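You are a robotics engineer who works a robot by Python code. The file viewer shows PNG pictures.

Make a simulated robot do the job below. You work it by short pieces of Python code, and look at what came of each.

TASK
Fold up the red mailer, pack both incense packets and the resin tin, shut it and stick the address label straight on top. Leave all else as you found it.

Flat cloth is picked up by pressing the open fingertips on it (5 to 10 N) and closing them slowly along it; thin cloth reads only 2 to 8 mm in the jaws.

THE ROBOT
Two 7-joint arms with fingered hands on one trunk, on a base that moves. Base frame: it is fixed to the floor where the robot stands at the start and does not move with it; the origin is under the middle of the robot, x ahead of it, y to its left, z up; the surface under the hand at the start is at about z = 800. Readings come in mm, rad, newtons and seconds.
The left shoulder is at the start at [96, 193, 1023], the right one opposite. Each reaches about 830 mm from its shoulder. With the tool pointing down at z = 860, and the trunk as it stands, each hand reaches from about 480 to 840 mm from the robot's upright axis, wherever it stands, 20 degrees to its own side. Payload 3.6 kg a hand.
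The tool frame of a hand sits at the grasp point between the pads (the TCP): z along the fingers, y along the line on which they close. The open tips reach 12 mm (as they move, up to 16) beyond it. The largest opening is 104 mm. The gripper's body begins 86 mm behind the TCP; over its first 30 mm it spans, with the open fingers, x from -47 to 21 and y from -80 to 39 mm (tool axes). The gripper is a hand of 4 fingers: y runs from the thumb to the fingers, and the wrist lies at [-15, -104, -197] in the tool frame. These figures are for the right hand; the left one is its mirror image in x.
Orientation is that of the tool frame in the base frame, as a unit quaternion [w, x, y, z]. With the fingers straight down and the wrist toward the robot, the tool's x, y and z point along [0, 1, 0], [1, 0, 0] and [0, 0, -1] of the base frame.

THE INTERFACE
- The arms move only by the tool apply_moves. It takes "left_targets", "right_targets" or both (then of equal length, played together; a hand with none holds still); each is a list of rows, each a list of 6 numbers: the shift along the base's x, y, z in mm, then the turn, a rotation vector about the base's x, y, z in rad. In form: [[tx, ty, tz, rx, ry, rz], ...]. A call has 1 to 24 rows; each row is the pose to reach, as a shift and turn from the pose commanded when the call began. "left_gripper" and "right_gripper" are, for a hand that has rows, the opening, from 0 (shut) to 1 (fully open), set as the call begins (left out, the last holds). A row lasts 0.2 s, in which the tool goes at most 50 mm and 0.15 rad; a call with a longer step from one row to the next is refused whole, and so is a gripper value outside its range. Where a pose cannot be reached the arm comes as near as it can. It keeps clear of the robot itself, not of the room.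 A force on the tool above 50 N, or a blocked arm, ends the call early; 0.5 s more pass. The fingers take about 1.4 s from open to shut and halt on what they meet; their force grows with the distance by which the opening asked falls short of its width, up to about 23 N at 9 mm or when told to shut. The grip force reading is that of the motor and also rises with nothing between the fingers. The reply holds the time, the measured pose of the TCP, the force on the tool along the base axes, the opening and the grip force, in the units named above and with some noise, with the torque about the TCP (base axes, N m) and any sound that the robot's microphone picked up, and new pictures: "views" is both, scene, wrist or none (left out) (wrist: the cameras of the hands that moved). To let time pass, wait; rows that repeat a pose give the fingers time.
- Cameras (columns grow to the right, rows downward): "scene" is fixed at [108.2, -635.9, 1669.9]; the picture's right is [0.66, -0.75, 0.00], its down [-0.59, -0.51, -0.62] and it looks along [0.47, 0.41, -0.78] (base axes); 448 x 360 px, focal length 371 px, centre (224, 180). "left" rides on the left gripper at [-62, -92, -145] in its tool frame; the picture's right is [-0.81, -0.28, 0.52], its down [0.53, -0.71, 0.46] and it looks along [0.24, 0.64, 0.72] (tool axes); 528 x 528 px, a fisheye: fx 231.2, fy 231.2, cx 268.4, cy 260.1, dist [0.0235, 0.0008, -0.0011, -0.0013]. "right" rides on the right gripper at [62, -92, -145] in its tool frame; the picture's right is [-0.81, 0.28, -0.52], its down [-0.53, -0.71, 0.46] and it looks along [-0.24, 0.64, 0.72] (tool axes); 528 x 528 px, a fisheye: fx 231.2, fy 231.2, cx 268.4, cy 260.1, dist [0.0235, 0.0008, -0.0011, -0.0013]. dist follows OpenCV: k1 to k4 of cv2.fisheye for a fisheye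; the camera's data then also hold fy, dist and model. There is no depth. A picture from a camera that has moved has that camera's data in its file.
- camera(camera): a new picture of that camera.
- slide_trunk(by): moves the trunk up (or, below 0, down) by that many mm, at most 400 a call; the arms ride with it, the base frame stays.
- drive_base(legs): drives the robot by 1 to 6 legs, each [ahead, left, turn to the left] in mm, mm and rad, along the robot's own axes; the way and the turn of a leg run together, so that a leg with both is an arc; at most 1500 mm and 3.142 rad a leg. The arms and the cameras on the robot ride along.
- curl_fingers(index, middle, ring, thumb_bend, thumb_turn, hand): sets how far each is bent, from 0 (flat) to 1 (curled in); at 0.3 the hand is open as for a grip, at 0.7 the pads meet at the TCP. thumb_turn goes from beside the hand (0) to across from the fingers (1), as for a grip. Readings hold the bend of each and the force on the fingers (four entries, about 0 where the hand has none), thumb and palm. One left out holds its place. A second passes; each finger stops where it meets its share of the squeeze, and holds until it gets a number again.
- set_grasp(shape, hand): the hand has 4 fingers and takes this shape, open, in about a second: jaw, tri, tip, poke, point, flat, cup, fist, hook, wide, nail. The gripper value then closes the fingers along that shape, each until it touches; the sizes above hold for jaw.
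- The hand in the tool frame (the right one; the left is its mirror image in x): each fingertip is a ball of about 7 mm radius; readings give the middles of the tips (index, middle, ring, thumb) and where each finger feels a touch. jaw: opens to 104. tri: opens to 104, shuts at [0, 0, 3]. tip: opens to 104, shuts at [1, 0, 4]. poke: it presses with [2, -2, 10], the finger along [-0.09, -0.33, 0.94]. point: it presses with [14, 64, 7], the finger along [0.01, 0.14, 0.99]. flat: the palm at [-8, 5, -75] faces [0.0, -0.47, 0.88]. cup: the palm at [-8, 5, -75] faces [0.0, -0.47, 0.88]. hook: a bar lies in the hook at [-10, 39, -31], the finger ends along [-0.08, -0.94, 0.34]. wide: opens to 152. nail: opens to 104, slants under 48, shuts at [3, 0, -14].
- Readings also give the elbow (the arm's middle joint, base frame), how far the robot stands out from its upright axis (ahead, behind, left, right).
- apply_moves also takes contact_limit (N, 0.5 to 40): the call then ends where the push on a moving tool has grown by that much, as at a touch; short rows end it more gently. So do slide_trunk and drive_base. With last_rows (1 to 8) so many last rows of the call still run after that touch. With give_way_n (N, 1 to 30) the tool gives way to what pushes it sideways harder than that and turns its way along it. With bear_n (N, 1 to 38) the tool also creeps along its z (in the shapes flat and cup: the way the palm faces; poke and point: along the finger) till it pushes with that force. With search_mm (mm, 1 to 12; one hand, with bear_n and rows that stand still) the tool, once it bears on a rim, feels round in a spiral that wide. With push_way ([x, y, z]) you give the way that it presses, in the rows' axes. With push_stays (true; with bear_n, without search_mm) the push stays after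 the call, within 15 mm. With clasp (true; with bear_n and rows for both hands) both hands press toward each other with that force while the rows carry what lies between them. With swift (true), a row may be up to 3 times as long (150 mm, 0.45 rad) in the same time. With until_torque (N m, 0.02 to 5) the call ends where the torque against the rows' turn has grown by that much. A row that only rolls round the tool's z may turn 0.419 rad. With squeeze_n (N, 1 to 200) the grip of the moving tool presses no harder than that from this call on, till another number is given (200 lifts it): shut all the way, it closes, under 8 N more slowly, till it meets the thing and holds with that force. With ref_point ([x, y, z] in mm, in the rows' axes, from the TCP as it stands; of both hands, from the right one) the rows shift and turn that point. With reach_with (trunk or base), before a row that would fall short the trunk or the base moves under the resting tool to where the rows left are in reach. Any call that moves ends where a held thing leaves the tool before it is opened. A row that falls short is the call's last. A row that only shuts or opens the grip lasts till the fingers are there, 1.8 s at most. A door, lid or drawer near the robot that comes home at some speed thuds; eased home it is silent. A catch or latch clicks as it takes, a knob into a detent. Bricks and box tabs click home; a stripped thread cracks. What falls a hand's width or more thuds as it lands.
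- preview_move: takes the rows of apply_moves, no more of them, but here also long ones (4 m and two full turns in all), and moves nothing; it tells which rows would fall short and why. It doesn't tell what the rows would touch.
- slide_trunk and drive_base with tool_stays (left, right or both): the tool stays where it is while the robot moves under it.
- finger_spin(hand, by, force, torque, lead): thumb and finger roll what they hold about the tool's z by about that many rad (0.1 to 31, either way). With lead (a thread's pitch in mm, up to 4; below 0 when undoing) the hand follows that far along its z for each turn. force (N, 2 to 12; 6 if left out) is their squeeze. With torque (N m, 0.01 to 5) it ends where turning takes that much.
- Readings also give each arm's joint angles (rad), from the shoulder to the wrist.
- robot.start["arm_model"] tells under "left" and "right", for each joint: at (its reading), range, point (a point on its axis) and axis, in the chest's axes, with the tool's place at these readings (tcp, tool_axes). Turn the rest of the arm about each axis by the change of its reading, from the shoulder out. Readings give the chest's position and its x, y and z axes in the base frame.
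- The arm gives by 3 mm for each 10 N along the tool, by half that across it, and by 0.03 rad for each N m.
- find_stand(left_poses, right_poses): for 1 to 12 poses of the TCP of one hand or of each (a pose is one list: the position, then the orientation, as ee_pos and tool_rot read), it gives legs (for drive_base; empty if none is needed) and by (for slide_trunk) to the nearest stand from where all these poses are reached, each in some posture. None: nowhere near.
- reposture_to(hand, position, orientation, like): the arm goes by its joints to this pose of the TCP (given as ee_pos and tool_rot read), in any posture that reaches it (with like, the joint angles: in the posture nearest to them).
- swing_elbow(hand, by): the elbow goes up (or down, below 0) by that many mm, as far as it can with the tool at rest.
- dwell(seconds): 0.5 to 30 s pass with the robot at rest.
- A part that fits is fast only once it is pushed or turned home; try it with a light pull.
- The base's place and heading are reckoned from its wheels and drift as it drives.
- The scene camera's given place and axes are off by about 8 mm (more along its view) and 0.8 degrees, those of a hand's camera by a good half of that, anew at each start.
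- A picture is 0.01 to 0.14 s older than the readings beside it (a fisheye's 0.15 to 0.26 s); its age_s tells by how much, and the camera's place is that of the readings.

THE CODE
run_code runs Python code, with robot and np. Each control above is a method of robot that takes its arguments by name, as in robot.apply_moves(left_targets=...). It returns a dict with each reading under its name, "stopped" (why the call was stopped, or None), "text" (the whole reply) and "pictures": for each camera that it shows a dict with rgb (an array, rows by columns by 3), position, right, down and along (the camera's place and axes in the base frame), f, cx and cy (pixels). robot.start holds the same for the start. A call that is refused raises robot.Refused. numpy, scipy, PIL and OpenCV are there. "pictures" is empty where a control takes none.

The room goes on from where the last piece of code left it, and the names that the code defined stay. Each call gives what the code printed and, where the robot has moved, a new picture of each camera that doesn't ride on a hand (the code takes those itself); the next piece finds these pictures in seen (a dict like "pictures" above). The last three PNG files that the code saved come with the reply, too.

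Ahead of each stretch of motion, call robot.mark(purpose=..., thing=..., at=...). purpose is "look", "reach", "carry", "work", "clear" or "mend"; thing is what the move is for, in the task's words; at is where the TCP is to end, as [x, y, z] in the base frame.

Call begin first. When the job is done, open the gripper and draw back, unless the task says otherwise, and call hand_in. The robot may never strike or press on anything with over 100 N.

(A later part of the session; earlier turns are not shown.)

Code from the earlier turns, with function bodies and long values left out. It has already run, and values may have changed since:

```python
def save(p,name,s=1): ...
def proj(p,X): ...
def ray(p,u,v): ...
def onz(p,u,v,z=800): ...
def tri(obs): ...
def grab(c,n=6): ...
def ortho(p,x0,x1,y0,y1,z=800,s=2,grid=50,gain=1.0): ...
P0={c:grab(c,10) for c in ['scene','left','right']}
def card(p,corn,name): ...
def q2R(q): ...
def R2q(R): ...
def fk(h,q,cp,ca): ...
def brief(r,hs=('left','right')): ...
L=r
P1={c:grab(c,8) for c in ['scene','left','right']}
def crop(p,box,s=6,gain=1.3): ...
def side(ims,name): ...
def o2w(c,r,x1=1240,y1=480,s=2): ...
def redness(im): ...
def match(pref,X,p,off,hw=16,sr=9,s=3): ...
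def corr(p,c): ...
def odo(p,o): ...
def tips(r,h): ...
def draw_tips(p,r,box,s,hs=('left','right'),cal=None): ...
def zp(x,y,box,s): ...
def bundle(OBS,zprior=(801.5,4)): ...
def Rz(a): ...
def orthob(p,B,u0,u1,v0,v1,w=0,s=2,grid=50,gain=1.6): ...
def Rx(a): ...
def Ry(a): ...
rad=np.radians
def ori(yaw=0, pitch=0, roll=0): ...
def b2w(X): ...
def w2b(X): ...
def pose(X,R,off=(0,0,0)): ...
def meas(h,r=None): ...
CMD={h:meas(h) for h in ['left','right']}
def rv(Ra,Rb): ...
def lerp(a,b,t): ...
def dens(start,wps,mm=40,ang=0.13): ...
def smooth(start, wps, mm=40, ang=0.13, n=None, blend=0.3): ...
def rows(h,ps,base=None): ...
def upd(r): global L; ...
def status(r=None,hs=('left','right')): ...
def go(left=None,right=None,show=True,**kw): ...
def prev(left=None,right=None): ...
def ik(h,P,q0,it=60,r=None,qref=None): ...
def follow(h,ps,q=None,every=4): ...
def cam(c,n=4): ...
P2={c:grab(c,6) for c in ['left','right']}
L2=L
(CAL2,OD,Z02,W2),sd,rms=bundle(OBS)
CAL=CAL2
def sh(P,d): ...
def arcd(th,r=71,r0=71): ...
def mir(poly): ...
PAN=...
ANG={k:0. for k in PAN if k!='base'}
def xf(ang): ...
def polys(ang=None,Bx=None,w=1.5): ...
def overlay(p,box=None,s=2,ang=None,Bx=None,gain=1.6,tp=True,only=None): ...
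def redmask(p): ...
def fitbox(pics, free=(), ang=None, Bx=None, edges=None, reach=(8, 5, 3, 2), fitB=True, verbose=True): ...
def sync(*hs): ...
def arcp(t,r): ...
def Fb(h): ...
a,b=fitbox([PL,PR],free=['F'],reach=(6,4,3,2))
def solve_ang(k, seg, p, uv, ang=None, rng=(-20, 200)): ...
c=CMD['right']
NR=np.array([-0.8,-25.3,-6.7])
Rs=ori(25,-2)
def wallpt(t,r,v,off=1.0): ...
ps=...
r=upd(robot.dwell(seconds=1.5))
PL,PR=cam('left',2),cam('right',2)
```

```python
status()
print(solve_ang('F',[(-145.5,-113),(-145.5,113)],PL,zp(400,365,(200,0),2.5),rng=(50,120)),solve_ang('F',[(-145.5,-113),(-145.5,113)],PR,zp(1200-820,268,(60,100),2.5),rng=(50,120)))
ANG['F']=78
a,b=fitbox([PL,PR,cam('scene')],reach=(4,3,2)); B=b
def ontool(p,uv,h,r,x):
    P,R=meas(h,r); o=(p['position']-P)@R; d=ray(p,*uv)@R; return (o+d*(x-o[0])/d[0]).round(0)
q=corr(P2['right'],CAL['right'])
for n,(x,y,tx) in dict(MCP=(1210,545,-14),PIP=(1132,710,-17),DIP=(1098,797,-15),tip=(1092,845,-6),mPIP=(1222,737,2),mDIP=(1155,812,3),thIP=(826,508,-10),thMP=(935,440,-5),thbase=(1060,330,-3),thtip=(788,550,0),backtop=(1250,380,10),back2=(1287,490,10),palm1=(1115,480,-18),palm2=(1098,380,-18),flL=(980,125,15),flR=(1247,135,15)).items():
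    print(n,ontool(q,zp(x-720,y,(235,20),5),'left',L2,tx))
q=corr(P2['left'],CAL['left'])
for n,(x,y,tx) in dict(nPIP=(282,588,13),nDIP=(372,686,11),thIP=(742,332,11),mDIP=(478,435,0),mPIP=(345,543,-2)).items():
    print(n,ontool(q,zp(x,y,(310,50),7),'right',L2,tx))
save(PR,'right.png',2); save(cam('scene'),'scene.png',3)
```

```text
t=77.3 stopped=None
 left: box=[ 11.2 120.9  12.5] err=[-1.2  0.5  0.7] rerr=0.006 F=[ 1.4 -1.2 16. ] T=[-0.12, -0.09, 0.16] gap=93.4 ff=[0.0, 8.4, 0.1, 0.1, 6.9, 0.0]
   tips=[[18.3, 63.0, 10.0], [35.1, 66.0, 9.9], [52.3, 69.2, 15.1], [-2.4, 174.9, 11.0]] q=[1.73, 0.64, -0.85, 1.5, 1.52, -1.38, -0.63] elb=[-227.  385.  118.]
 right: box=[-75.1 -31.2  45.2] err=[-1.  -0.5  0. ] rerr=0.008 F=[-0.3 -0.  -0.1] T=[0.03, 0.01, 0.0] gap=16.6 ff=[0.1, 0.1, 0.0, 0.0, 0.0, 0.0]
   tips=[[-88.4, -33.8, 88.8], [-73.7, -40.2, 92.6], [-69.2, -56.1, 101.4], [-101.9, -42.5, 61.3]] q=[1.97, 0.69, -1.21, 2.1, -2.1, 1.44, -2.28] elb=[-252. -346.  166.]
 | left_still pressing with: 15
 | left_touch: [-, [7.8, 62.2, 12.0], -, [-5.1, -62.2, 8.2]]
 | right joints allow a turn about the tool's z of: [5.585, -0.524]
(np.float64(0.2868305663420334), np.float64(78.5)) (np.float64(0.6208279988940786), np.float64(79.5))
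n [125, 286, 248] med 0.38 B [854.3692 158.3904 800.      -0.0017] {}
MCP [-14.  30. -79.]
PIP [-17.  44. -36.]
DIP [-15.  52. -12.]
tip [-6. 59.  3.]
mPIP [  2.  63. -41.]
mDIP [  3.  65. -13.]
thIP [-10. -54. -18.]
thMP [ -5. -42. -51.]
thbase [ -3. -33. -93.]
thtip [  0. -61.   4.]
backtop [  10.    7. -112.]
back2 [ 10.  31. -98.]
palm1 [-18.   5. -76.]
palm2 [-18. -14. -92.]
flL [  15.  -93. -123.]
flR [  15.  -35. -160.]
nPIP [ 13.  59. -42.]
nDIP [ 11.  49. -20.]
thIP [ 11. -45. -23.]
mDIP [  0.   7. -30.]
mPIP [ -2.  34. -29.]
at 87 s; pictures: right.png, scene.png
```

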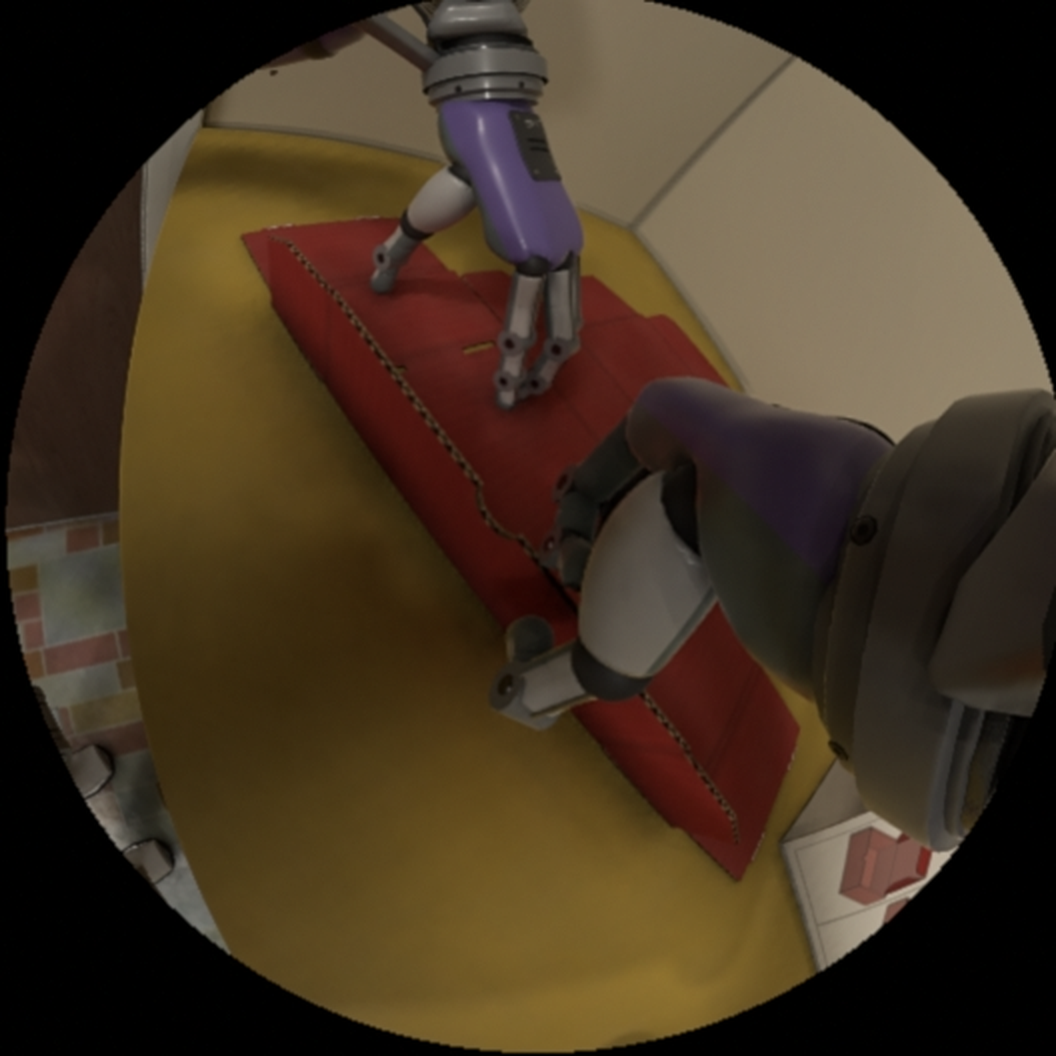

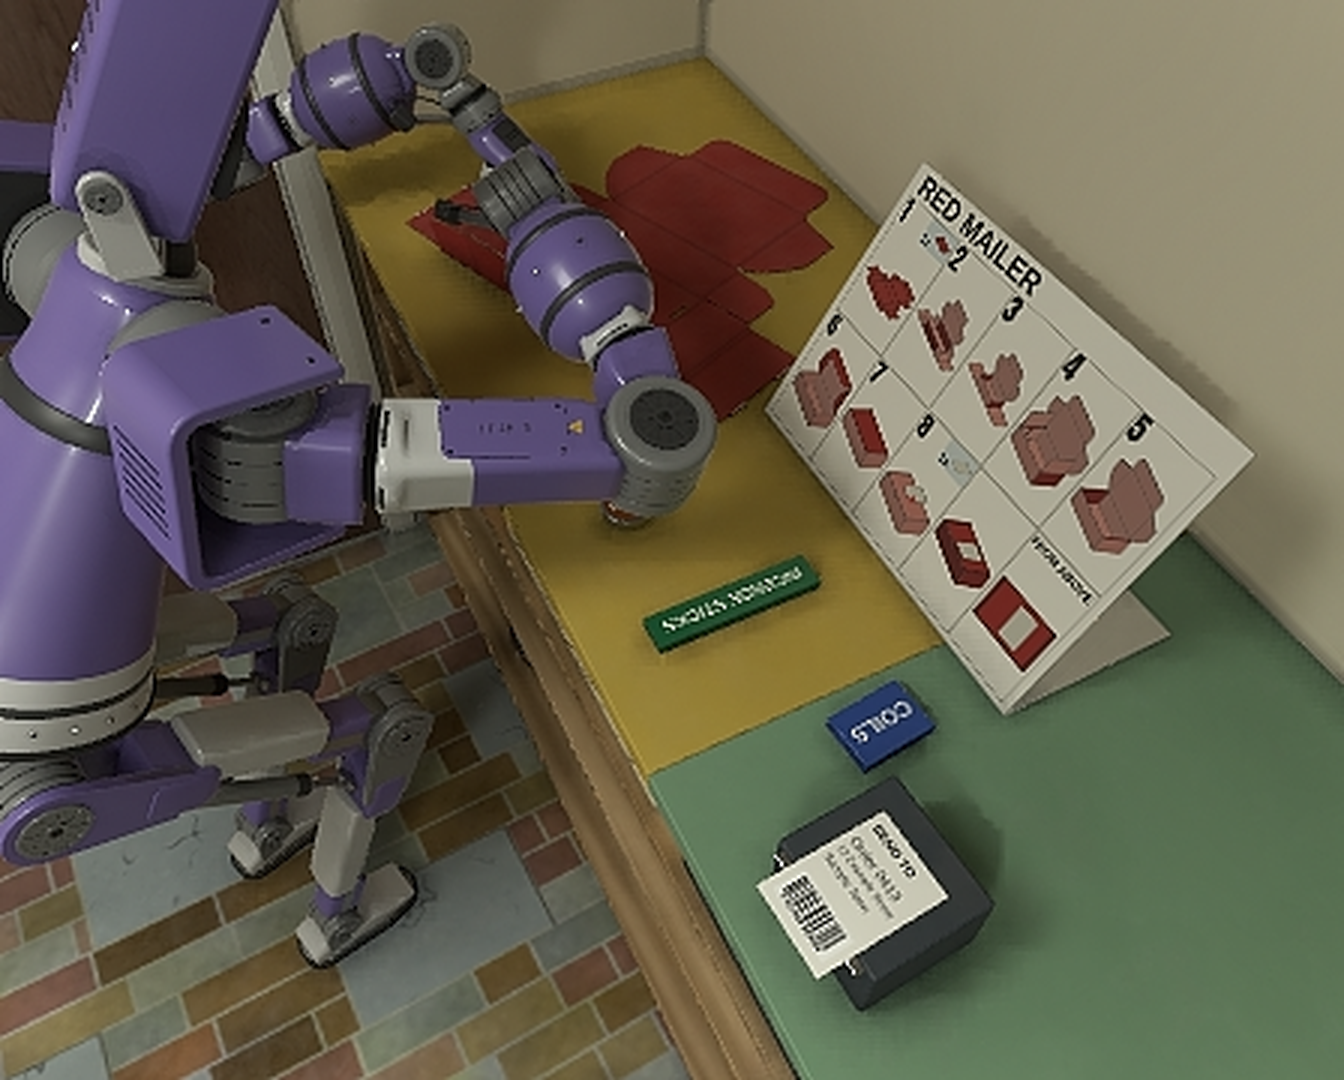

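```python
from matplotlib.path import Path as MPath
def chain(pts,r,step=9):
    o=[]
    for a,b in zip(pts,pts[1:]):
        a,b=np.array(a,float),np.array(b,float); n=max(1,int(np.linalg.norm(b-a)/step))
        o+=[(*(a+(b-a)*i/n),r) for i in range(n)]
    return o+[(*pts[-1],r)]
def handmodel(h,kind='jaw',gap=104):
    g=(gap-0)/104.; D={}
    mixp=lambda A,Bb:[np.array(b)+(np.array(a)-np.array(b))*g for a,b in zip(A,Bb)]
    cur={'index':[(10,30,-79),(9,32,-31),(8,7,-28),(7,-6,-44)],'middle':[(-12,32,-77),(-11,34,-29),(-10,7,-30),(-9,-4,-47)],'ring':[(-34,30,-80),(-30,32,-33),(-27,6,-36),(-25,-6,-54)]}
    if kind=='jaw':
        F={'index':mixp([(10,30,-79),(8,44,-36),(7,52,-12),(6,58,3)],[(10,30,-79),(8,22,-34),(7,13,-11),(6,7,4)]),
           'middle':mixp([(-12,32,-77),(-11,63,-41),(-11,65,-13),(-11,59,4)],[(-12,32,-77),(-11,36,-32),(-11,20,-9),(-11,7,4)]),
           'ring':mixp([(-34,30,-80),(-31,58,-44),(-29,63,-18),(-28,60,0)],[(-34,30,-80),(-31,33,-36),(-29,19,-13),(-27,8,0)]),
           'thumb':mixp([(0,-42,-51),(0,-54,-18),(0,-60,2)],[(0,-28,-52),(0,-20,-17),(0,-8,3)])}
    elif kind=='nailc': F=dict(cur,thumb=[(0,-36,-55),(1,-45,-26),(1.7,-30.4,-15)])
    elif kind=='poke': F=dict(cur,index=[(10,30,-79),(7,16,-35),(4,7,-12),(2.6,0.3,3.4)],thumb=[(0,-40,-55),(0,-40,-30),(0,-28,-28)])
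    elif kind=='point': F=dict(cur,index=[(10,30,-79),(12,56,-42),(13,61,-17),(14,63,0)],thumb=[(0,-40,-55),(0,-40,-30),(0,-28,-28)])
    for k,v in F.items(): D[k]=chain(v,8.3)
    D['thenar']=chain([(0,-33,-95),F['thumb'][0]],13)
    D['palm']=[(x,y,z,14) for x in (7,-13,-33) for y,z in [(24,-84),(8,-94),(-10,-104),(-28,-114)]]
    D['flange']=[(-15,-52,-128,30),(-15,-66,-146,38)]
    D['wrist']=[(-15,-104,-197,58)]
    D['cam']=[(62,-100,-154,24),(40,-85,-150,12)]
    D={k:np.array(v,float) for k,v in D.items()}
    if h=='left':
        for v in D.values(): v[:,0]*=-1
    return D
def spheres(h,P,HM,q=None):
    o={k:np.c_[v[:,:3]@P[1].T+P[0],v[:,3]] for k,v in HM.items()}
    if q is not None:
        _,_,pts,_=fk(h,q,np.array(L['chest position']),L['chest axes'])
        o['forearm']=np.array([[*(pts[4]+(pts[5]-pts[4])*t),r] for t,r in [(0.15,55),(0.4,70),(0.65,58)]]); o['elbow']=np.array([[*pts[3],62]])
    return o
def polydist(X,P):
    n=np.zeros(3)
    for a,b in zip(P,np.roll(P,-1,0)): n+=np.cross(a-P[0],b-P[0])
    n/=np.linalg.norm(n); e1=(P[1]-P[0])/np.linalg.norm(P[1]-P[0]); e2=np.cross(n,e1)
    ins=MPath(np.c_[(P-P[0])@e1,(P-P[0])@e2]).contains_points(np.c_[(X-P[0])@e1,(X-P[0])@e2])
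    d=np.full(len(X),1e9)
    for a,b in zip(P,np.roll(P,-1,0)):
        t=np.clip((X-a)@(b-a)/((b-a)@(b-a)),0,1); d=np.minimum(d,np.linalg.norm(X-a-t[:,None]*(b-a),axis=1))
    return np.where(ins,np.abs((X-P[0])@n),d)
sc0=corr(P0['scene'],CAL['scene'])
cBL=onz(sc0,766/3-.5,410/3-.5,803); cBR=onz(sc0,1006/3-.5,714/3-.5,803)
cTL=tri([(sc0,923/3-.5,162/3-.5),(odo(corr(P0['left'],CAL['left']),OD),609/2-.5,157/2-.5),(odo(corr(P0['right'],CAL['right']),OD),589/2-.5,208/2-.5)])[0]
CARD=np.array([cBL,cBR,cBR+cTL-cBL,cTL]); print(CARD.round(0))
ql=corr(P1['left'],CAL['left']); wa,wb=onz(ql,372/2,880/2),onz(ql,378/2,700/2); print('left wall',wa,wb,'corner',onz(sc0,703/3,57/3), 'edge',onz(ql,620/2,938/2),onz(sc0,645/3,775/3))
NW=np.array([0.366,0.931,0]); WALLD=min(wa@NW,wb@NW); print(WALLD)
def clear(sp,ang=None,Bx=None,thr=12,skip=()):
    out=[]; PP={k:v for k,v in polys(ang,Bx,w=0.8).items() if not k.startswith('slot') and k not in skip}; PP['card']=CARD
    for k,v in sp.items():
        d=(v[:,2]-v[:,3]-800).min()
        if d<thr and (v[:,:3]@[0.931,-0.366,0]+v[:,3]).max()>500: out.append((k,'table',round(d)))
        d=(WALLD-v[:,:3]@NW-v[:,3]).min()
        if d<thr+25: out.append((k,'wall',round(d)))
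        for n,P in PP.items():
            d=(polydist(v[:,:3],P)-v[:,3]).min()-0.8
            if d<thr+(15 if n=='card' else 0): out.append((k,n,round(d)))
    return ' '.join(f'{a}-{b}:{c}' for a,b,c in out)
def handdist(s1,s2):
    best=(1e9,)
    for k,a in s1.items():
        for n,b in s2.items():
            d=(np.linalg.norm(a[:,None,:3]-b[None,:,:3],axis=2)-a[:,None,3]-b[None,:,3]).min()
            if d<best[0]: best=(round(d),k,n)
    return best
def axes(z,y):
    z=np.array(z,float); z/=np.linalg.norm(z); y=np.array(y,float); y-=z*(y@z); y/=np.linalg.norm(y); return np.c_[np.cross(y,z),y,z]
def pinR(beta,delta,gam,s=1):
    b,d,g=rad([beta,delta,gam]); return axes([np.sin(b)*np.cos(d),-s*np.cos(b)*np.cos(d),-np.sin(d)],[np.cos(g),0,-np.sin(g)])
MIDL=np.array([11,59,4.])
def lidpt(t,r,v,off): return np.array([74.5+r*np.cos(rad(t))+off*np.sin(rad(t)),v,1.2+r*np.sin(rad(t))-off*np.cos(rad(t))])
Bsave=B.copy(); B=B+[-40,20,0,0]
HL=handmodel('left'); HR=handmodel('right')
q=np.array(L['left_joint angles'])
pre=pose([215,200,22],pinR(25,3,68),MIDL)
q=follow('left',smooth(CMD['left'],[pose([20,130,70],ori(-75,0)),pose([150,200,90],pinR(25,30,60),MIDL),pre]))
print(clear(spheres('left',pre,HL,q)))
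PRh=pose([-58,30,12],ori(0,-3)); sR=spheres('right',PRh,HR)
for t,be,ga,off in [(14,25,68,14),(30,22,58,12),(50,18,45,12),(70,14,35,14),(90,10,25,17),(110,8,15,20),(125,8,8,21),(145,8,0,23)]:
    P=pose(lidpt(t,155,135,off),pinR(be,3+t/15,ga),MIDL); q,e,er,pts=ik('left',P,q)
    A=dict(ANG,K=t); sp=spheres('left',P,HL,q)
    print(t,q.round(2),round(e),'elb',w2b(pts[3]).round(0),'wr',w2b(pts[5]).round(0),clear(sp,A),'| R:',clear(sR,A,skip=['base']),handdist(sp,sR))
B=Bsave
```

```text
Traceback (most recent call last):
  File "code31", line 2, in <module>
    from matplotlib.path import Path as MPath
ModuleNotFoundError: No module named 'matplotlib'
at 87 s; pictures: none, as the robot has not moved
```

```python
def chain(pts,r,step=9):
    o=[]
    for a,b in zip(pts,pts[1:]):
        a,b=np.array(a,float),np.array(b,float); n=max(1,int(np.linalg.norm(b-a)/step))
        o+=[(*(a+(b-a)*i/n),r) for i in range(n)]
    return o+[(*pts[-1],r)]
def handmodel(h,kind='jaw',gap=104):
    g=(gap-0)/104.; D={}
    mixp=lambda A,Bb:[np.array(b)+(np.array(a)-np.array(b))*g for a,b in zip(A,Bb)]
    cur={'index':[(10,30,-79),(9,32,-31),(8,7,-28),(7,-6,-44)],'middle':[(-12,32,-77),(-11,34,-29),(-10,7,-30),(-9,-4,-47)],'ring':[(-34,30,-80),(-30,32,-33),(-27,6,-36),(-25,-6,-54)]}
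    if kind=='jaw':
        F={'index':mixp([(10,30,-79),(8,44,-36),(7,52,-12),(6,58,3)],[(10,30,-79),(8,22,-34),(7,13,-11),(6,7,4)]),
           'middle':mixp([(-12,32,-77),(-11,63,-41),(-11,65,-13),(-11,59,4)],[(-12,32,-77),(-11,36,-32),(-11,20,-9),(-11,7,4)]),
           'ring':mixp([(-34,30,-80),(-31,58,-44),(-29,63,-18),(-28,60,0)],[(-34,30,-80),(-31,33,-36),(-29,19,-13),(-27,8,0)]),
           'thumb':mixp([(0,-42,-51),(0,-54,-18),(0,-60,2)],[(0,-28,-52),(0,-20,-17),(0,-8,3)])}
    elif kind=='nailc': F=dict(cur,thumb=[(0,-36,-55),(1,-45,-26),(1.7,-30.4,-15)])
    elif kind=='poke': F=dict(cur,index=[(10,30,-79),(7,16,-35),(4,7,-12),(2.6,0.3,3.4)],thumb=[(0,-40,-55),(0,-40,-30),(0,-28,-28)])
    elif kind=='point': F=dict(cur,index=[(10,30,-79),(12,56,-42),(13,61,-17),(14,63,0)],thumb=[(0,-40,-55),(0,-40,-30),(0,-28,-28)])
    for k,v in F.items(): D[k]=chain(v,8.3)
    D['thenar']=chain([(0,-33,-95),F['thumb'][0]],13)
    D['palm']=[(x,y,z,14) for x in (7,-13,-33) for y,z in [(24,-84),(8,-94),(-10,-104),(-28,-114)]]
    D['flange']=[(-15,-52,-128,30),(-15,-66,-146,38)]
    D['wrist']=[(-15,-104,-197,58)]
    D['cam']=[(62,-100,-154,24),(40,-85,-150,12)]
    D={k:np.array(v,float) for k,v in D.items()}
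    if h=='left':
        for v in D.values(): v[:,0]*=-1
    return D
def spheres(h,P,HM,q=None):
    o={k:np.c_[v[:,:3]@P[1].T+P[0],v[:,3]] for k,v in HM.items()}
    if q is not None:
        _,_,pts,_=fk(h,q,np.array(L['chest position']),L['chest axes'])
        o['forearm']=np.array([[*(pts[4]+(pts[5]-pts[4])*t),r] for t,r in [(0.15,55),(0.4,70),(0.65,58)]]); o['elbow']=np.array([[*pts[3],62]])
    return o
def inpoly(Q,P):
    ins=np.zeros(len(Q),bool)
    for a,b in zip(P,np.roll(P,-1,0)):
        if abs(a[1]-b[1])<1e-9: continue
        ins^=((a[1]>Q[:,1])!=(b[1]>Q[:,1]))&(Q[:,0]<(b[0]-a[0])*(Q[:,1]-a[1])/(b[1]-a[1])+a[0])
    return ins
def polydist(X,P):
    n=np.cross(P-P[0],np.roll(P,-1,0)-P[0]).sum(0)
    n/=np.linalg.norm(n); e1=(P[1]-P[0])/np.linalg.norm(P[1]-P[0]); e2=np.cross(n,e1)
    ins=inpoly(np.c_[(X-P[0])@e1,(X-P[0])@e2],np.c_[(P-P[0])@e1,(P-P[0])@e2])
    d=np.full(len(X),1e9)
    for a,b in zip(P,np.roll(P,-1,0)):
        t=np.clip((X-a)@(b-a)/((b-a)@(b-a)),0,1); d=np.minimum(d,np.linalg.norm(X-a-t[:,None]*(b-a),axis=1))
    return np.where(ins,np.abs((X-P[0])@n),d)
sc0=corr(P0['scene'],CAL['scene'])
cBL=onz(sc0,766/3-.5,410/3-.5,803); cBR=onz(sc0,1006/3-.5,714/3-.5,803)
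cTL=tri([(sc0,923/3-.5,162/3-.5),(odo(corr(P0['left'],CAL['left']),OD),609/2-.5,157/2-.5),(odo(corr(P0['right'],CAL['right']),OD),589/2-.5,208/2-.5)])[0]
CARD=np.array([cBL,cBR,cBR+cTL-cBL,cTL]); print(CARD.round(0))
ql=corr(P1['left'],CAL['left']); wa,wb=onz(ql,372/2,880/2),onz(ql,378/2,700/2); print('left wall',wa,wb,'corner',onz(sc0,703/3,57/3), 'edge',onz(ql,620/2,938/2),onz(sc0,645/3,775/3))
NW=np.array([0.366,0.931,0]); WALLD=min(wa@NW,wb@NW); print(WALLD)
def clear(sp,ang=None,Bx=None,thr=12,skip=()):
    out=[]; PP={k:v for k,v in polys(ang,Bx,w=0.8).items() if not k.startswith('slot') and k not in skip}; PP['card']=CARD
    for k,v in sp.items():
        d=(v[:,2]-v[:,3]-800).min()
        if d<thr and (v[:,:3]@[0.931,-0.366,0]+v[:,3]).max()>500: out.append((k,'table',round(d)))
        d=(WALLD-v[:,:3]@NW-v[:,3]).min()
        if d<thr+25: out.append((k,'wall',round(d)))
        for n,P in PP.items():
            d=(polydist(v[:,:3],P)-v[:,3]).min()-0.8
            if d<thr+(15 if n=='card' else 0): out.append((k,n,round(d)))
    return ' '.join(f'{a}-{b}:{c}' for a,b,c in out)
def handdist(s1,s2):
    best=(1e9,)
    for k,a in s1.items():
        for n,b in s2.items():
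            d=(np.linalg.norm(a[:,None,:3]-b[None,:,:3],axis=2)-a[:,None,3]-b[None,:,3]).min()
            if d<best[0]: best=(round(d),k,n)
    return best
def axes(z,y):
    z=np.array(z,float); z/=np.linalg.norm(z); y=np.array(y,float); y-=z*(y@z); y/=np.linalg.norm(y); return np.c_[np.cross(y,z),y,z]
def pinR(beta,delta,gam,s=1):
    b,d,g=rad([beta,delta,gam]); return axes([np.sin(b)*np.cos(d),-s*np.cos(b)*np.cos(d),-np.sin(d)],[np.cos(g),0,-np.sin(g)])
MIDL=np.array([11,59,4.])
def lidpt(t,r,v,off): return np.array([74.5+r*np.cos(rad(t))+off*np.sin(rad(t)),v,1.2+r*np.sin(rad(t))-off*np.cos(rad(t))])
Bsave=B.copy(); B=B+[-40,20,0,0]
HL=handmodel('left'); HR=handmodel('right')
try:
    pre=pose([215,200,22],pinR(25,3,68),MIDL)
    q=follow('left',smooth(CMD['left'],[pose([20,130,70],ori(-75,0)),pose([150,200,90],pinR(25,30,60),MIDL),pre]))
    print(clear(spheres('left',pre,HL,q)))
    PRh=pose([-58,30,12],ori(0,-3)); sR=spheres('right',PRh,HR)
    for t,be,ga,off in [(14,25,68,14),(30,22,58,12),(50,18,45,12),(70,14,35,14),(90,10,25,17),(110,8,15,20),(125,8,8,21),(145,8,0,23)]:
        P=pose(lidpt(t,155,135,off),pinR(be,3+t/15,ga),MIDL); q,e,er,pts=ik('left',P,q)
        A=dict(ANG,K=t); sp=spheres('left',P,HL,q)
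        print(t,q.round(2),round(e),'elb',w2b(pts[3]).round(0),'wr',w2b(pts[5]).round(0),clear(sp,A),'| R:',clear(sR,A,skip=['base']),handdist(sp,sR))
finally: B=Bsave
```

```text
[[ 833. -129.  803.]
 [ 680. -521.  803.]
 [ 810. -577. 1067.]
 [ 963. -186. 1067.]]
left wall [819.5367 626.6407 800.    ] [1040.0645  550.4896  800.    ] corner [1364.5652  418.3269  800.    ] edge [694.2332 344.3062 800.    ] [ 426.4948 -328.4289  800.    ]
883.3529176326178
left 3 [ 1.77  0.76 -0.77  1.59  1.57 -1.41 -0.2 ] e=0,0.00 elb [-201.  398.  139.] wr [ 19. 254. 259.]
left 7 [ 1.76  0.8  -0.74  1.58  1.52 -1.33  0.27] e=0,0.00 elb [-210.  410.  140.] wr [ 17. 279. 263.]
left 11 [ 1.75  0.83 -0.73  1.6   1.43 -1.29  0.8 ] e=0,0.00 elb [-217.  418.  142.] wr [ 11. 289. 266.]
left 15 [ 1.76  0.84 -0.73  1.62  1.31 -1.32  1.35] e=0,0.00 elb [-216.  418.  145.] wr [  8. 287. 272.]
left 19 [ 1.78  0.8  -0.72  1.58  1.23 -1.39  1.86] e=0,0.00 elb [-208.  409.  146.] wr [ 17. 283. 278.]
left 23 [ 1.73  0.73 -0.65  1.39  1.28 -1.32  2.15] e=0,0.00 elb [-202.  395.  130.] wr [ 49. 309. 246.]
left 25 [ 1.65  0.66 -0.55  1.14  1.44 -1.18  1.99] e=0,0.00 elb [-199.  378.  108.] wr [ 79. 349. 184.]
middle-table:9 ring-table:5 wrist-wall:7 cam-wall:18 forearm-wall:16
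14 [ 1.71  0.55 -0.63  1.13  1.34 -1.14  2.11] 0 elb [-178.  345.  111.] wr [ 93. 282. 190.] index-dL:-7 middle-dL:3 ring-table:8 ring-dL:3 | R: index-table:-2 middle-table:-3 ring-table:1 thumb-table:5 thumb-F:-1 thenar-F:-7 (169, 'forearm', 'cam')
30 [ 1.7   0.63 -0.63  1.34  1.3  -1.13  2.1 ] 0 elb [-189.  367.  114.] wr [ 63. 277. 224.] index-dL:-9 middle-dL:-2 ring-dL:-5 | R: index-table:-2 middle-table:-3 ring-table:1 thumb-table:5 thumb-F:-1 thenar-F:-7 (163, 'forearm', 'cam')
50 [ 1.64  0.74 -0.6   1.61  1.26 -1.08  2.05] 0 elb [-213.  399.  113.] wr [ 13. 277. 247.] index-dL:-7 middle-dL:-3 ring-dL:-7 | R: index-table:-2 middle-table:-3 ring-table:1 thumb-table:5 thumb-F:-1 thenar-F:-7 (161, 'forearm', 'cam')
70 [ 1.56  0.87 -0.55  1.85  1.27 -1.01  1.98] 0 elb [-242.  430.  113.] wr [-38. 284. 257.] index-dL:-8 middle-dL:0 ring-dL:-7 | R: index-table:-2 middle-table:-3 ring-table:1 thumb-table:5 thumb-F:-1 thenar-F:-7 (141, 'thumb', 'palm')
90 [ 1.41  1.02 -0.46  2.06  1.3  -0.88  1.88] 0 elb [-284.  463.  115.] wr [-90. 295. 249.] index-dL:-4 middle-dL:6 ring-dL:-4 elbow-wall:30 | R: index-table:-2 middle-table:-3 ring-table:1 thumb-table:5 thumb-F:-1 thenar-F:-7 (104, 'thumb', 'wrist')
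110 [ 1.15  1.21 -0.35  2.26  1.26 -0.64  1.82] 0 elb [-340.  495.  130.] wr [-145.  303.  224.] index-dL:6 middle-dL:10 ring-dL:0 elbow-wall:20 | R: index-table:-2 middle-table:-3 ring-table:1 thumb-table:5 thumb-F:-1 thenar-F:-7 (52, 'thumb', 'cam')
125 [ 0.8   1.37 -0.18  2.4   1.03 -0.38  1.93] 0 elb [-383.  515.  160.] wr [-186.  305.  194.] middle-dL:11 ring-dL:1 elbow-wall:17 | R: index-table:-2 middle-table:-3 ring-table:1 thumb-table:5 thumb-F:-1 thenar-F:-7 wrist-tuck:8 (12, 'thumb', 'cam')
145 [ 0.16  1.31  0.24  2.5   0.68 -0.23  1.96] 0 elb [-431.  516.  144.] wr [-229.  309.  144.] ring-dL:1 elbow-wall:33 | R: index-table:-2 index-lid:-7 middle-table:-3 middle-K:0 middle-lid:-8 ring-table:1 ring-K:3 ring-lid:-9 thumb-table:5 thumb-F:-1 thenar-F:-7 thenar-lid:-9 palm-lid:-1 palm-tuck:10 flange-lid:-15 flange-tuck:-18 wrist-tuck:-9 cam-tuck:-15 (29, 'thumb', 'cam')
at 87 s; pictures: none, as the robot has not moved
```

```python
def onplane(p,uv,n,d):
    r_=ray(p,*uv); return p['position']+r_*(d-p['position']@n)/(r_@n)
WALLD=886
for uv in [(75/3,47/3),(150/3,33/3),(180/3,25/3)]:
    print([onplane(sc0,uv,NW,d).round(0) for d in (830,890)])
save(P0['scene'],'scene.png',1)
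crop(P0['scene'],(0,0,140,160),6).save('a.png')
Bsave=B.copy(); B=B+[-10,0,0,0]
try:
    q0=np.array([1.65,0.66,-0.55,1.14,1.44,-1.18,1.99])
    for be,de,ga in [(25,3,68),(35,3,68),(45,3,68),(45,10,68),(45,3,55),(55,3,65),(55,10,80)]:
        R_=pinR(be,de,ga); tip=np.array([232,137,28.])
        P=pose(tip,R_,MIDL); q,e,er,pts=ik('left',P,q0)
        pre=pose(tip-R_[:,2]*55,R_,MIDL); q2,e2,er,pts2=ik('left',pre,q)
        print(be,de,ga,q.round(2),round(e),'wr',w2b(pts[5]).round(0),clear(spheres('left',P,HL,q),skip=list(PAN)),'| pre',w2b(pts2[5]).round(0),clear(spheres('left',pre,HL,q2),skip=list(PAN)))
finally: B=Bsave
```

```text
[array([ 571.,  667., 1022.]), array([592., 723., 995.])]
[array([ 646.,  637., 1021.]), array([670., 693., 994.])]
[array([ 678.,  625., 1023.]), array([703., 680., 996.])]
25 3 68 [ 1.82  0.42 -0.63  0.87  1.34 -1.11  1.98] 0 wr [ 96. 286. 190.] ring-table:11 | pre [ 72. 336. 193.] wrist-wall:32
35 3 68 [ 1.76  0.46 -0.68  1.06  1.19 -1.04  2.33] 0 wr [ 76. 263. 192.] ring-table:11 | pre [ 44. 308. 195.] 
45 3 68 [ 1.74  0.47 -0.71  1.18  1.   -1.02  2.66] 0 wr [ 61. 238. 194.]  | pre [ 22. 277. 197.] 
45 10 68 [ 1.83  0.42 -0.77  1.08  0.99 -1.13  2.65] 0 wr [ 74. 222. 216.]  | pre [ 36. 260. 225.] 
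45 3 55 [ 1.69  0.49 -0.74  1.31  0.82 -0.98  2.69] 0 wr [ 40. 219. 182.] ring-table:9 | pre [  1. 258. 185.] 
55 3 65 [ 1.72  0.45 -0.74  1.27  0.79 -1.06  2.96] 0 wr [ 47. 209. 195.]  | pre [  2. 241. 198.] 
55 10 80 [ 1.86  0.39 -0.75  1.03  0.96 -1.17  2.91] 0 wr [ 81. 217. 223.]  | pre [ 36. 248. 232.]
at 87 s; pictures: scene.png, a.png
```

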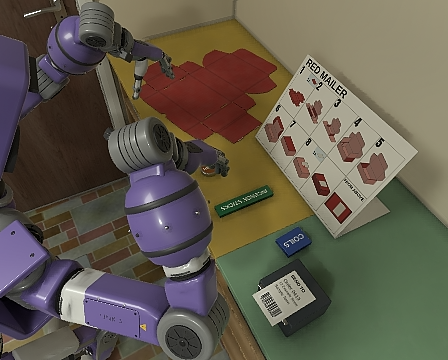

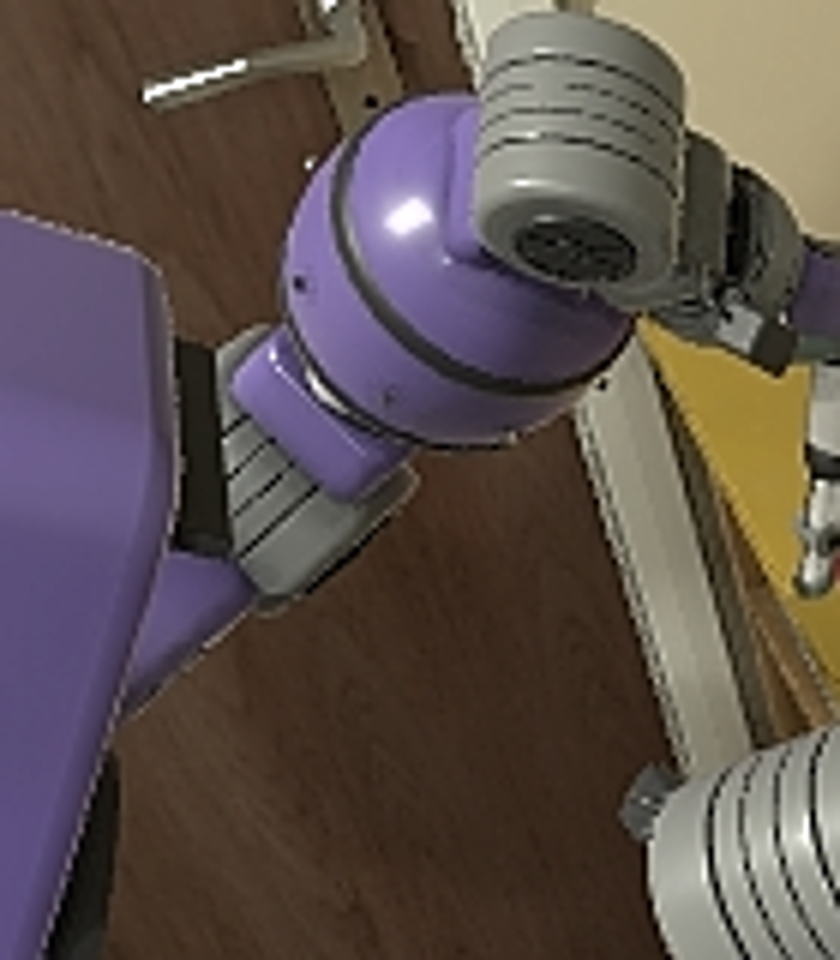

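```python
HANDLE=np.linspace([690,622,1022],[565,670,1022],8)
_clear=clear
def clear(sp,ang=None,Bx=None,thr=12,skip=()):
    s=_clear(sp,ang,Bx,thr,skip)
    for k,v in sp.items():
        d=(np.linalg.norm(v[:,None,:3]-HANDLE[None],axis=2)-v[:,None,3]-10).min()
        if d<45: s+=f' {k}-handle:{round(d)}'
    return s
def lifted(roll,lift,v=70):
    for pit in np.arange(-5,20,0.1):
        R=Rz(B[3])@Rx(rad(roll))@Ry(rad(pit)); g=b2w([-74.5,v,0])+[0,0,lift]
        Bx=np.r_[g-R@[-74.5,v,0],B[3],rad(roll),rad(pit)]
        PP=polys(None,Bx,0)
        if min(PP[k][:,2].min() for k in ['tuck','dR','lid'])<=800: return Bx,PP
for ro,li in [(11,70),(13,80),(15,85)]:
    Bx,PP=lifted(ro,li); print(ro,li,np.degrees(Bx[5]).round(1),'flap',w2b(PP['dL'][4:6]).round(0).tolist(),'IL',w2b(PP['IL'][[1,-2]]).round(0).tolist(),'IR',w2b(PP['IR'][[1,-2]]).round(0).tolist())
    q0=np.array([1.65,0.66,-0.55,1.14,1.44,-1.18,1.99])
    R_=pinR(35,3,74); tip=np.array([232,135,22.])
    for d in (0,55):
        P=pose(tip-R_[:,2]*d,R_,MIDL); q,e,er,pts=ik('left',P,q0); print('  ',d,q.round(2),clear(spheres('left',P,HL,q),None,Bx))
def touchpose(h,HM,R_,off0,X,nrm,ang,panels,parts=('index','middle','ring'),gap=0):
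    PP=polys(ang,None,0.8)
    for d in np.arange(70,-40,-0.5):
        P=pose(np.asarray(X)+np.asarray(nrm)*d,R_,off0); sp=spheres(h,P,{k:HM[k] for k in parts}); v=np.vstack(list(sp.values()))
        if min((polydist(v[:,:3],PP[k])-v[:,3]).min() for k in panels)-0.8<=gap: return P
    raise Exception('no touch')
KEY=np.array([(14,35,3,72),(30,32,5,64),(50,28,8,54),(70,22,12,46),(90,14,18,42),(110,6,28,42),(125,0,38,42),(145,-5,48,42),(160,-5,55,42)])
def lidpose(t):
    be,de,ga=[np.interp(t,KEY[:,0],KEY[:,i]) for i in (1,2,3)]
    return touchpose('left',HL,pinR(be,de,ga),MIDL,lidpt(t,157,134,0),lidpt(t,0,0,1)-lidpt(t,0,0,0),dict(ANG,K=t),['dL','lid'])
PRh=pose([-55,30,12],ori(0,-3)); sR=spheres('right',PRh,HR); q=q0
for t in [14,30,50,70,90,110,120,130,145,155]:
    P=lidpose(t); q,e,er,pts=ik('left',P,q); A=dict(ANG,K=t); sp=spheres('left',P,HL,q)
    print(t,q.round(2),round(e),'elb',w2b(pts[3]).round(0),'wr',w2b(pts[5]).round(0),clear(sp,A),'| R:',clear(sR,A,skip=['base','F']),handdist(sp,sR))
```

```text
11 70 4.3 flap [[212.0, 169.0, 67.0], [262.0, 170.0, 64.0]] IL [[-68.0, 260.0, 106.0], [68.0, 262.0, 96.0]] IR [[68.0, -255.0, -4.0], [-68.0, -257.0, 6.0]]
   0 [ 1.83  0.4  -0.66  0.87  1.26 -1.07  2.25] middle-table:9 ring-table:7 palm-eKL:10 forearm-IL:-7
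   55 [ 1.73  0.56 -0.62  1.1   1.29 -1.12  2.31] middle-table:12 ring-table:10
13 80 4.7 flap [[212.0, 170.0, 79.0], [262.0, 171.0, 75.0]] IL [[-68.0, 259.0, 123.0], [68.0, 261.0, 112.0]] IR [[68.0, -252.0, -6.0], [-68.0, -255.0, 4.0]]
   0 [ 1.83  0.4  -0.66  0.87  1.26 -1.07  2.25] middle-table:9 ring-table:7 palm-eKL:7 forearm-IL:-20
   55 [ 1.73  0.56 -0.62  1.1   1.29 -1.12  2.31] middle-table:12 ring-table:10 flange-IL:11
15 85 4.2 flap [[212.0, 169.0, 90.0], [262.0, 170.0, 86.0]] IL [[-68.0, 257.0, 135.0], [68.0, 260.0, 125.0]] IR [[68.0, -249.0, -11.0], [-68.0, -252.0, -2.0]]
   0 [ 1.83  0.4  -0.66  0.87  1.26 -1.07  2.25] middle-table:9 ring-table:7 palm-eKL:9 wrist-IL:9 forearm-IL:-26
   55 [ 1.73  0.56 -0.62  1.1   1.29 -1.12  2.31] middle-table:12 ring-table:10 flange-IL:2
14 [ 1.8   0.4  -0.67  0.88  1.24 -1.03  2.24] 0 elb [-194.  320.  126.] wr [ 85. 265. 178.] index-table:8 index-dL:0 middle-table:-2 middle-dL:11 ring-table:-5 ring-dL:9 | R: index-table:-2 middle-table:-3 ring-table:1 thumb-table:5 (144, 'forearm', 'cam')
30 [ 1.83  0.45 -0.7   1.03  1.19 -1.07  2.25] 0 elb [-196.  334.  135.] wr [ 71. 257. 216.] index-dL:0 middle-dL:7 ring-dL:4 | R: index-table:-2 middle-table:-3 ring-table:1 thumb-table:5 (140, 'forearm', 'cam')
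50 [ 1.83  0.55 -0.73  1.29  1.13 -1.12  2.26] 0 elb [-206.  362.  141.] wr [ 33. 249. 258.] index-dL:0 middle-dL:6 ring-dL:0 | R: index-table:-2 middle-table:-3 ring-table:1 thumb-table:5 (137, 'forearm', 'cam')
70 [ 1.83  0.66 -0.74  1.54  1.14 -1.18  2.2 ] 0 elb [-221.  393.  147.] wr [-14. 250. 290.] index-dL:1 middle-dL:8 ring-dL:0 elbow-handle:43 | R: index-table:-2 middle-table:-3 ring-table:1 thumb-table:5 (144, 'forearm', 'cam')
90 [ 1.83  0.77 -0.72  1.75  1.23 -1.27  2.09] 0 elb [-239.  422.  155.] wr [-61. 259. 315.] index-dL:11 middle-dL:12 ring-dL:0 forearm-handle:37 elbow-handle:21 | R: index-table:-2 middle-table:-3 ring-table:1 thumb-table:5 (125, 'thumb', 'wrist')
110 [ 1.87  0.84 -0.73  1.92  1.32 -1.41  2.01] 0 elb [-250.  439.  169.] wr [-105.  252.  335.] ring-dL:0 forearm-handle:31 elbow-handle:3 | R: index-table:-2 middle-table:-3 ring-table:1 thumb-table:5 (64, 'thumb', 'wrist')
120 [ 1.89  0.86 -0.76  2.    1.34 -1.49  1.97] 0 elb [-252.  443.  175.] wr [-123.  242.  339.] ring-dL:0 thumb-tuck:6 forearm-handle:37 elbow-handle:-3 | R: index-table:-2 middle-table:-3 ring-table:1 thumb-table:5 (39, 'thumb', 'wrist')
130 [ 1.9   0.88 -0.78  2.08  1.34 -1.54  1.94] 0 elb [-255.  447.  177.] wr [-144.  231.  335.] middle-dL:12 ring-dL:0 thumb-tuck:-5 forearm-handle:42 elbow-handle:-6 | R: index-table:-2 index-lid:8 middle-table:-3 middle-K:11 middle-lid:8 ring-table:1 ring-lid:7 thumb-table:5 palm-lid:3 flange-lid:9 flange-tuck:3 wrist-tuck:-18 (19, 'thumb', 'cam')
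145 [ 1.88  0.91 -0.83  2.22  1.31 -1.59  1.93] 0 elb [-262.  452.  173.] wr [-175.  215.  315.] middle-dL:10 ring-dL:0 thumb-tuck:-4 elbow-handle:-5 | R: index-table:-2 index-lid:-9 middle-table:-3 middle-K:-3 middle-lid:-7 ring-table:1 ring-K:0 ring-lid:-7 thumb-table:5 thenar-lid:-11 palm-lid:1 flange-lid:-15 flange-tuck:-16 wrist-tuck:-8 cam-tuck:-13 (-21, 'thumb', 'cam')
155 [ 1.85  0.92 -0.88  2.32  1.23 -1.61  1.95] 0 elb [-265.  454.  168.] wr [-196.  203.  294.] middle-dL:8 ring-dL:0 thumb-tuck:7 elbow-handle:-2 | R: index-table:-2 index-K:6 index-lid:-5 middle-table:-3 middle-K:-9 middle-lid:-8 ring-table:1 ring-K:-4 ring-lid:-4 thumb-table:5 thumb-lid:5 thenar-lid:-11 (-5, 'thumb', 'cam')
at 87 s; pictures: none, as the robot has not moved
```

```python
sync()
Rp=pinR(38,10,72)
pl=smooth(CMD['left'],[pose([15,130,60],ori(-75,0)),pose([140,165,95],pinR(32,30,62),MIDL)])
pr=smooth(CMD['right'],[pose([-78,-28,95],ori(22,0)),pose([-88,45,105],ori(3,10))],n=len(pl))
q=follow('left',pl); follow('right',pr); prev(left=pl,right=pr)
print(min(handdist(spheres('left',a_,HL),spheres('right',b_,HR)) for a_,b_ in zip(pl,pr)))
for P in pl[::3]: print(clear(spheres('left',P,HL)),end=' ; ')
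```

```text
left 3 [ 1.81  0.65 -0.8   1.44  1.52 -1.38 -0.22] e=0,0.00 elb [-221.  389.  140.] wr [  9. 254. 252.]
left 7 [ 1.8   0.67 -0.77  1.44  1.45 -1.31  0.27] e=0,0.00 elb [-226.  396.  140.] wr [  7. 268. 256.]
left 11 [ 1.8   0.69 -0.76  1.48  1.33 -1.27  0.81] e=0,0.00 elb [-229.  401.  140.] wr [ -1. 270. 261.]
left 15 [ 1.81  0.68 -0.76  1.52  1.18 -1.32  1.39] e=0,0.00 elb [-226.  398.  142.] wr [ -7. 258. 271.]
left 19 [ 1.85  0.62 -0.76  1.51  1.05 -1.45  1.93] e=0,0.00 elb [-213.  381.  149.] wr [ -6. 235. 289.]
left 23 [ 1.93  0.51 -0.76  1.4   0.97 -1.61  2.41] e=0,0.00 elb [-195.  350.  164.] wr [  8. 207. 314.]
right 3 [ 2.01  0.68 -1.18  2.11 -2.07  1.48 -2.26] e=0,0.00 elb [-257. -343.  183.] wr [-166.  -82.  269.]
right 7 [ 2.05  0.64 -1.17  2.13 -2.09  1.54 -2.17] e=0,0.00 elb [-249. -333.  192.] wr [-176.  -69.  286.]
right 11 [ 2.07  0.59 -1.19  2.15 -2.15  1.61 -2.04] e=0,0.00 elb [-238. -318.  196.] wr [-189.  -48.  288.]
right 15 [ 2.09  0.52 -1.21  2.17 -2.22  1.68 -1.92] e=0,0.00 elb [-228. -300.  198.] wr [-202.  -25.  287.]
right 19 [ 2.1   0.45 -1.24  2.17 -2.29  1.75 -1.8 ] e=0,0.00 elb [-217. -279.  200.] wr [-213.   -2.  284.]
right 23 [ 2.12  0.37 -1.27  2.16 -2.35  1.83 -1.7 ] e=0,0.00 elb [-208. -255.  203.] wr [-224.   23.  281.]
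every row is in reach
left fingertips at the last pose, as now bent (base frame): [[1007.0, 327.0, 894.0], [994.0, 323.0, 885.0], [977.0, 322.0, 878.0], [974.0, 256.0, 977.0]]
right fingertips at the last pose, as now bent (base frame): [[746.0, 207.0, 945.0], [756.0, 194.0, 951.0], [752.0, 178.0, 959.0], [735.0, 203.0, 915.0]]
(70, 'index', 'index')
 ;  ;  ;  ;  ;  ;  ;  ;
at 90 s; pictures: scene
```

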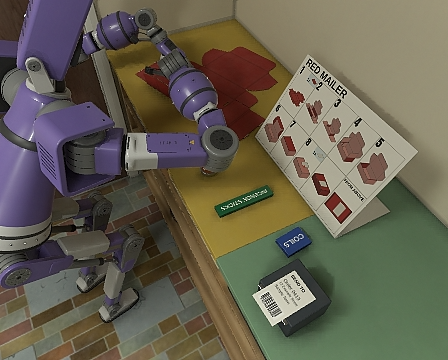

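```python
robot.mark(purpose='reach',thing='lid flap (left hand) and front wall (right hand) of the red mailer',at=pl[-1][0].tolist())
go(left=pl,right=pr,show=False)
r=upd(robot.drive_base(legs=[[5,-80,0]],tool_stays='both')); print(r['robot x, y, heading'])
upd(robot.set_grasp(shape='jaw',hand='right')); status(); sync()
PL,PR,PS=cam('left',3),cam('right',3),cam('scene',3)
a,b=fitbox([PL,PR],reach=(6,4,3,2)); fitbox([PS],reach=(4,3,2))
overlay(PL,Bx=b).save('left.png'); overlay(PR,Bx=b).save('right.png')
```

```text
[265.8, 121.8, -0.063]
t=99.2 stopped=None
 left: box=[131.7 130.9 136.4] err=[-2.8 -1.7 -9. ] rerr=0.030 F=[-1.  -0.4 -0.3] T=[-0.01, -0.01, 0.02] gap=103.6 ff=[0.0, 0.1, 0.1, 0.0, 0.0, 0.1]
   tips=[[152.4, 165.2, 94.0], [138.2, 161.6, 85.3], [121.1, 161.9, 78.9], [118.5, 93.6, 179.3]] q=[1.85, 0.68, -0.67, 1.43, 1.06, -1.56, 2.27] elb=[-222.  316.  151.]
 right: box=[-89.2  43.3 104.9] err=[-1.2 -1.7 -0.1] rerr=0.012 F=[ 0.7 -0.1 -0.6] T=[-0.03, 0.04, -0.03] gap=95.4 ff=[0.1, 0.0, 0.1, 0.0, 0.0, 0.0]
   tips=[[-34.8, 52.6, 109.7], [-32.8, 35.6, 110.1], [-37.2, 20.2, 111.2], [-145.7, 42.3, 93.2]] q=[2.23, 0.12, -1.39, 1.96, -2.31, 1.79, -1.58] elb=[-192. -264.  231.]
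n [233, 311] med 0.35 B [853.998  157.7191 800.       0.0003] {}
n [223] med 0.15 B [854.7874 159.2054 800.      -0.0009] {}
at 105 s; pictures: scene, left.png, right.png
```

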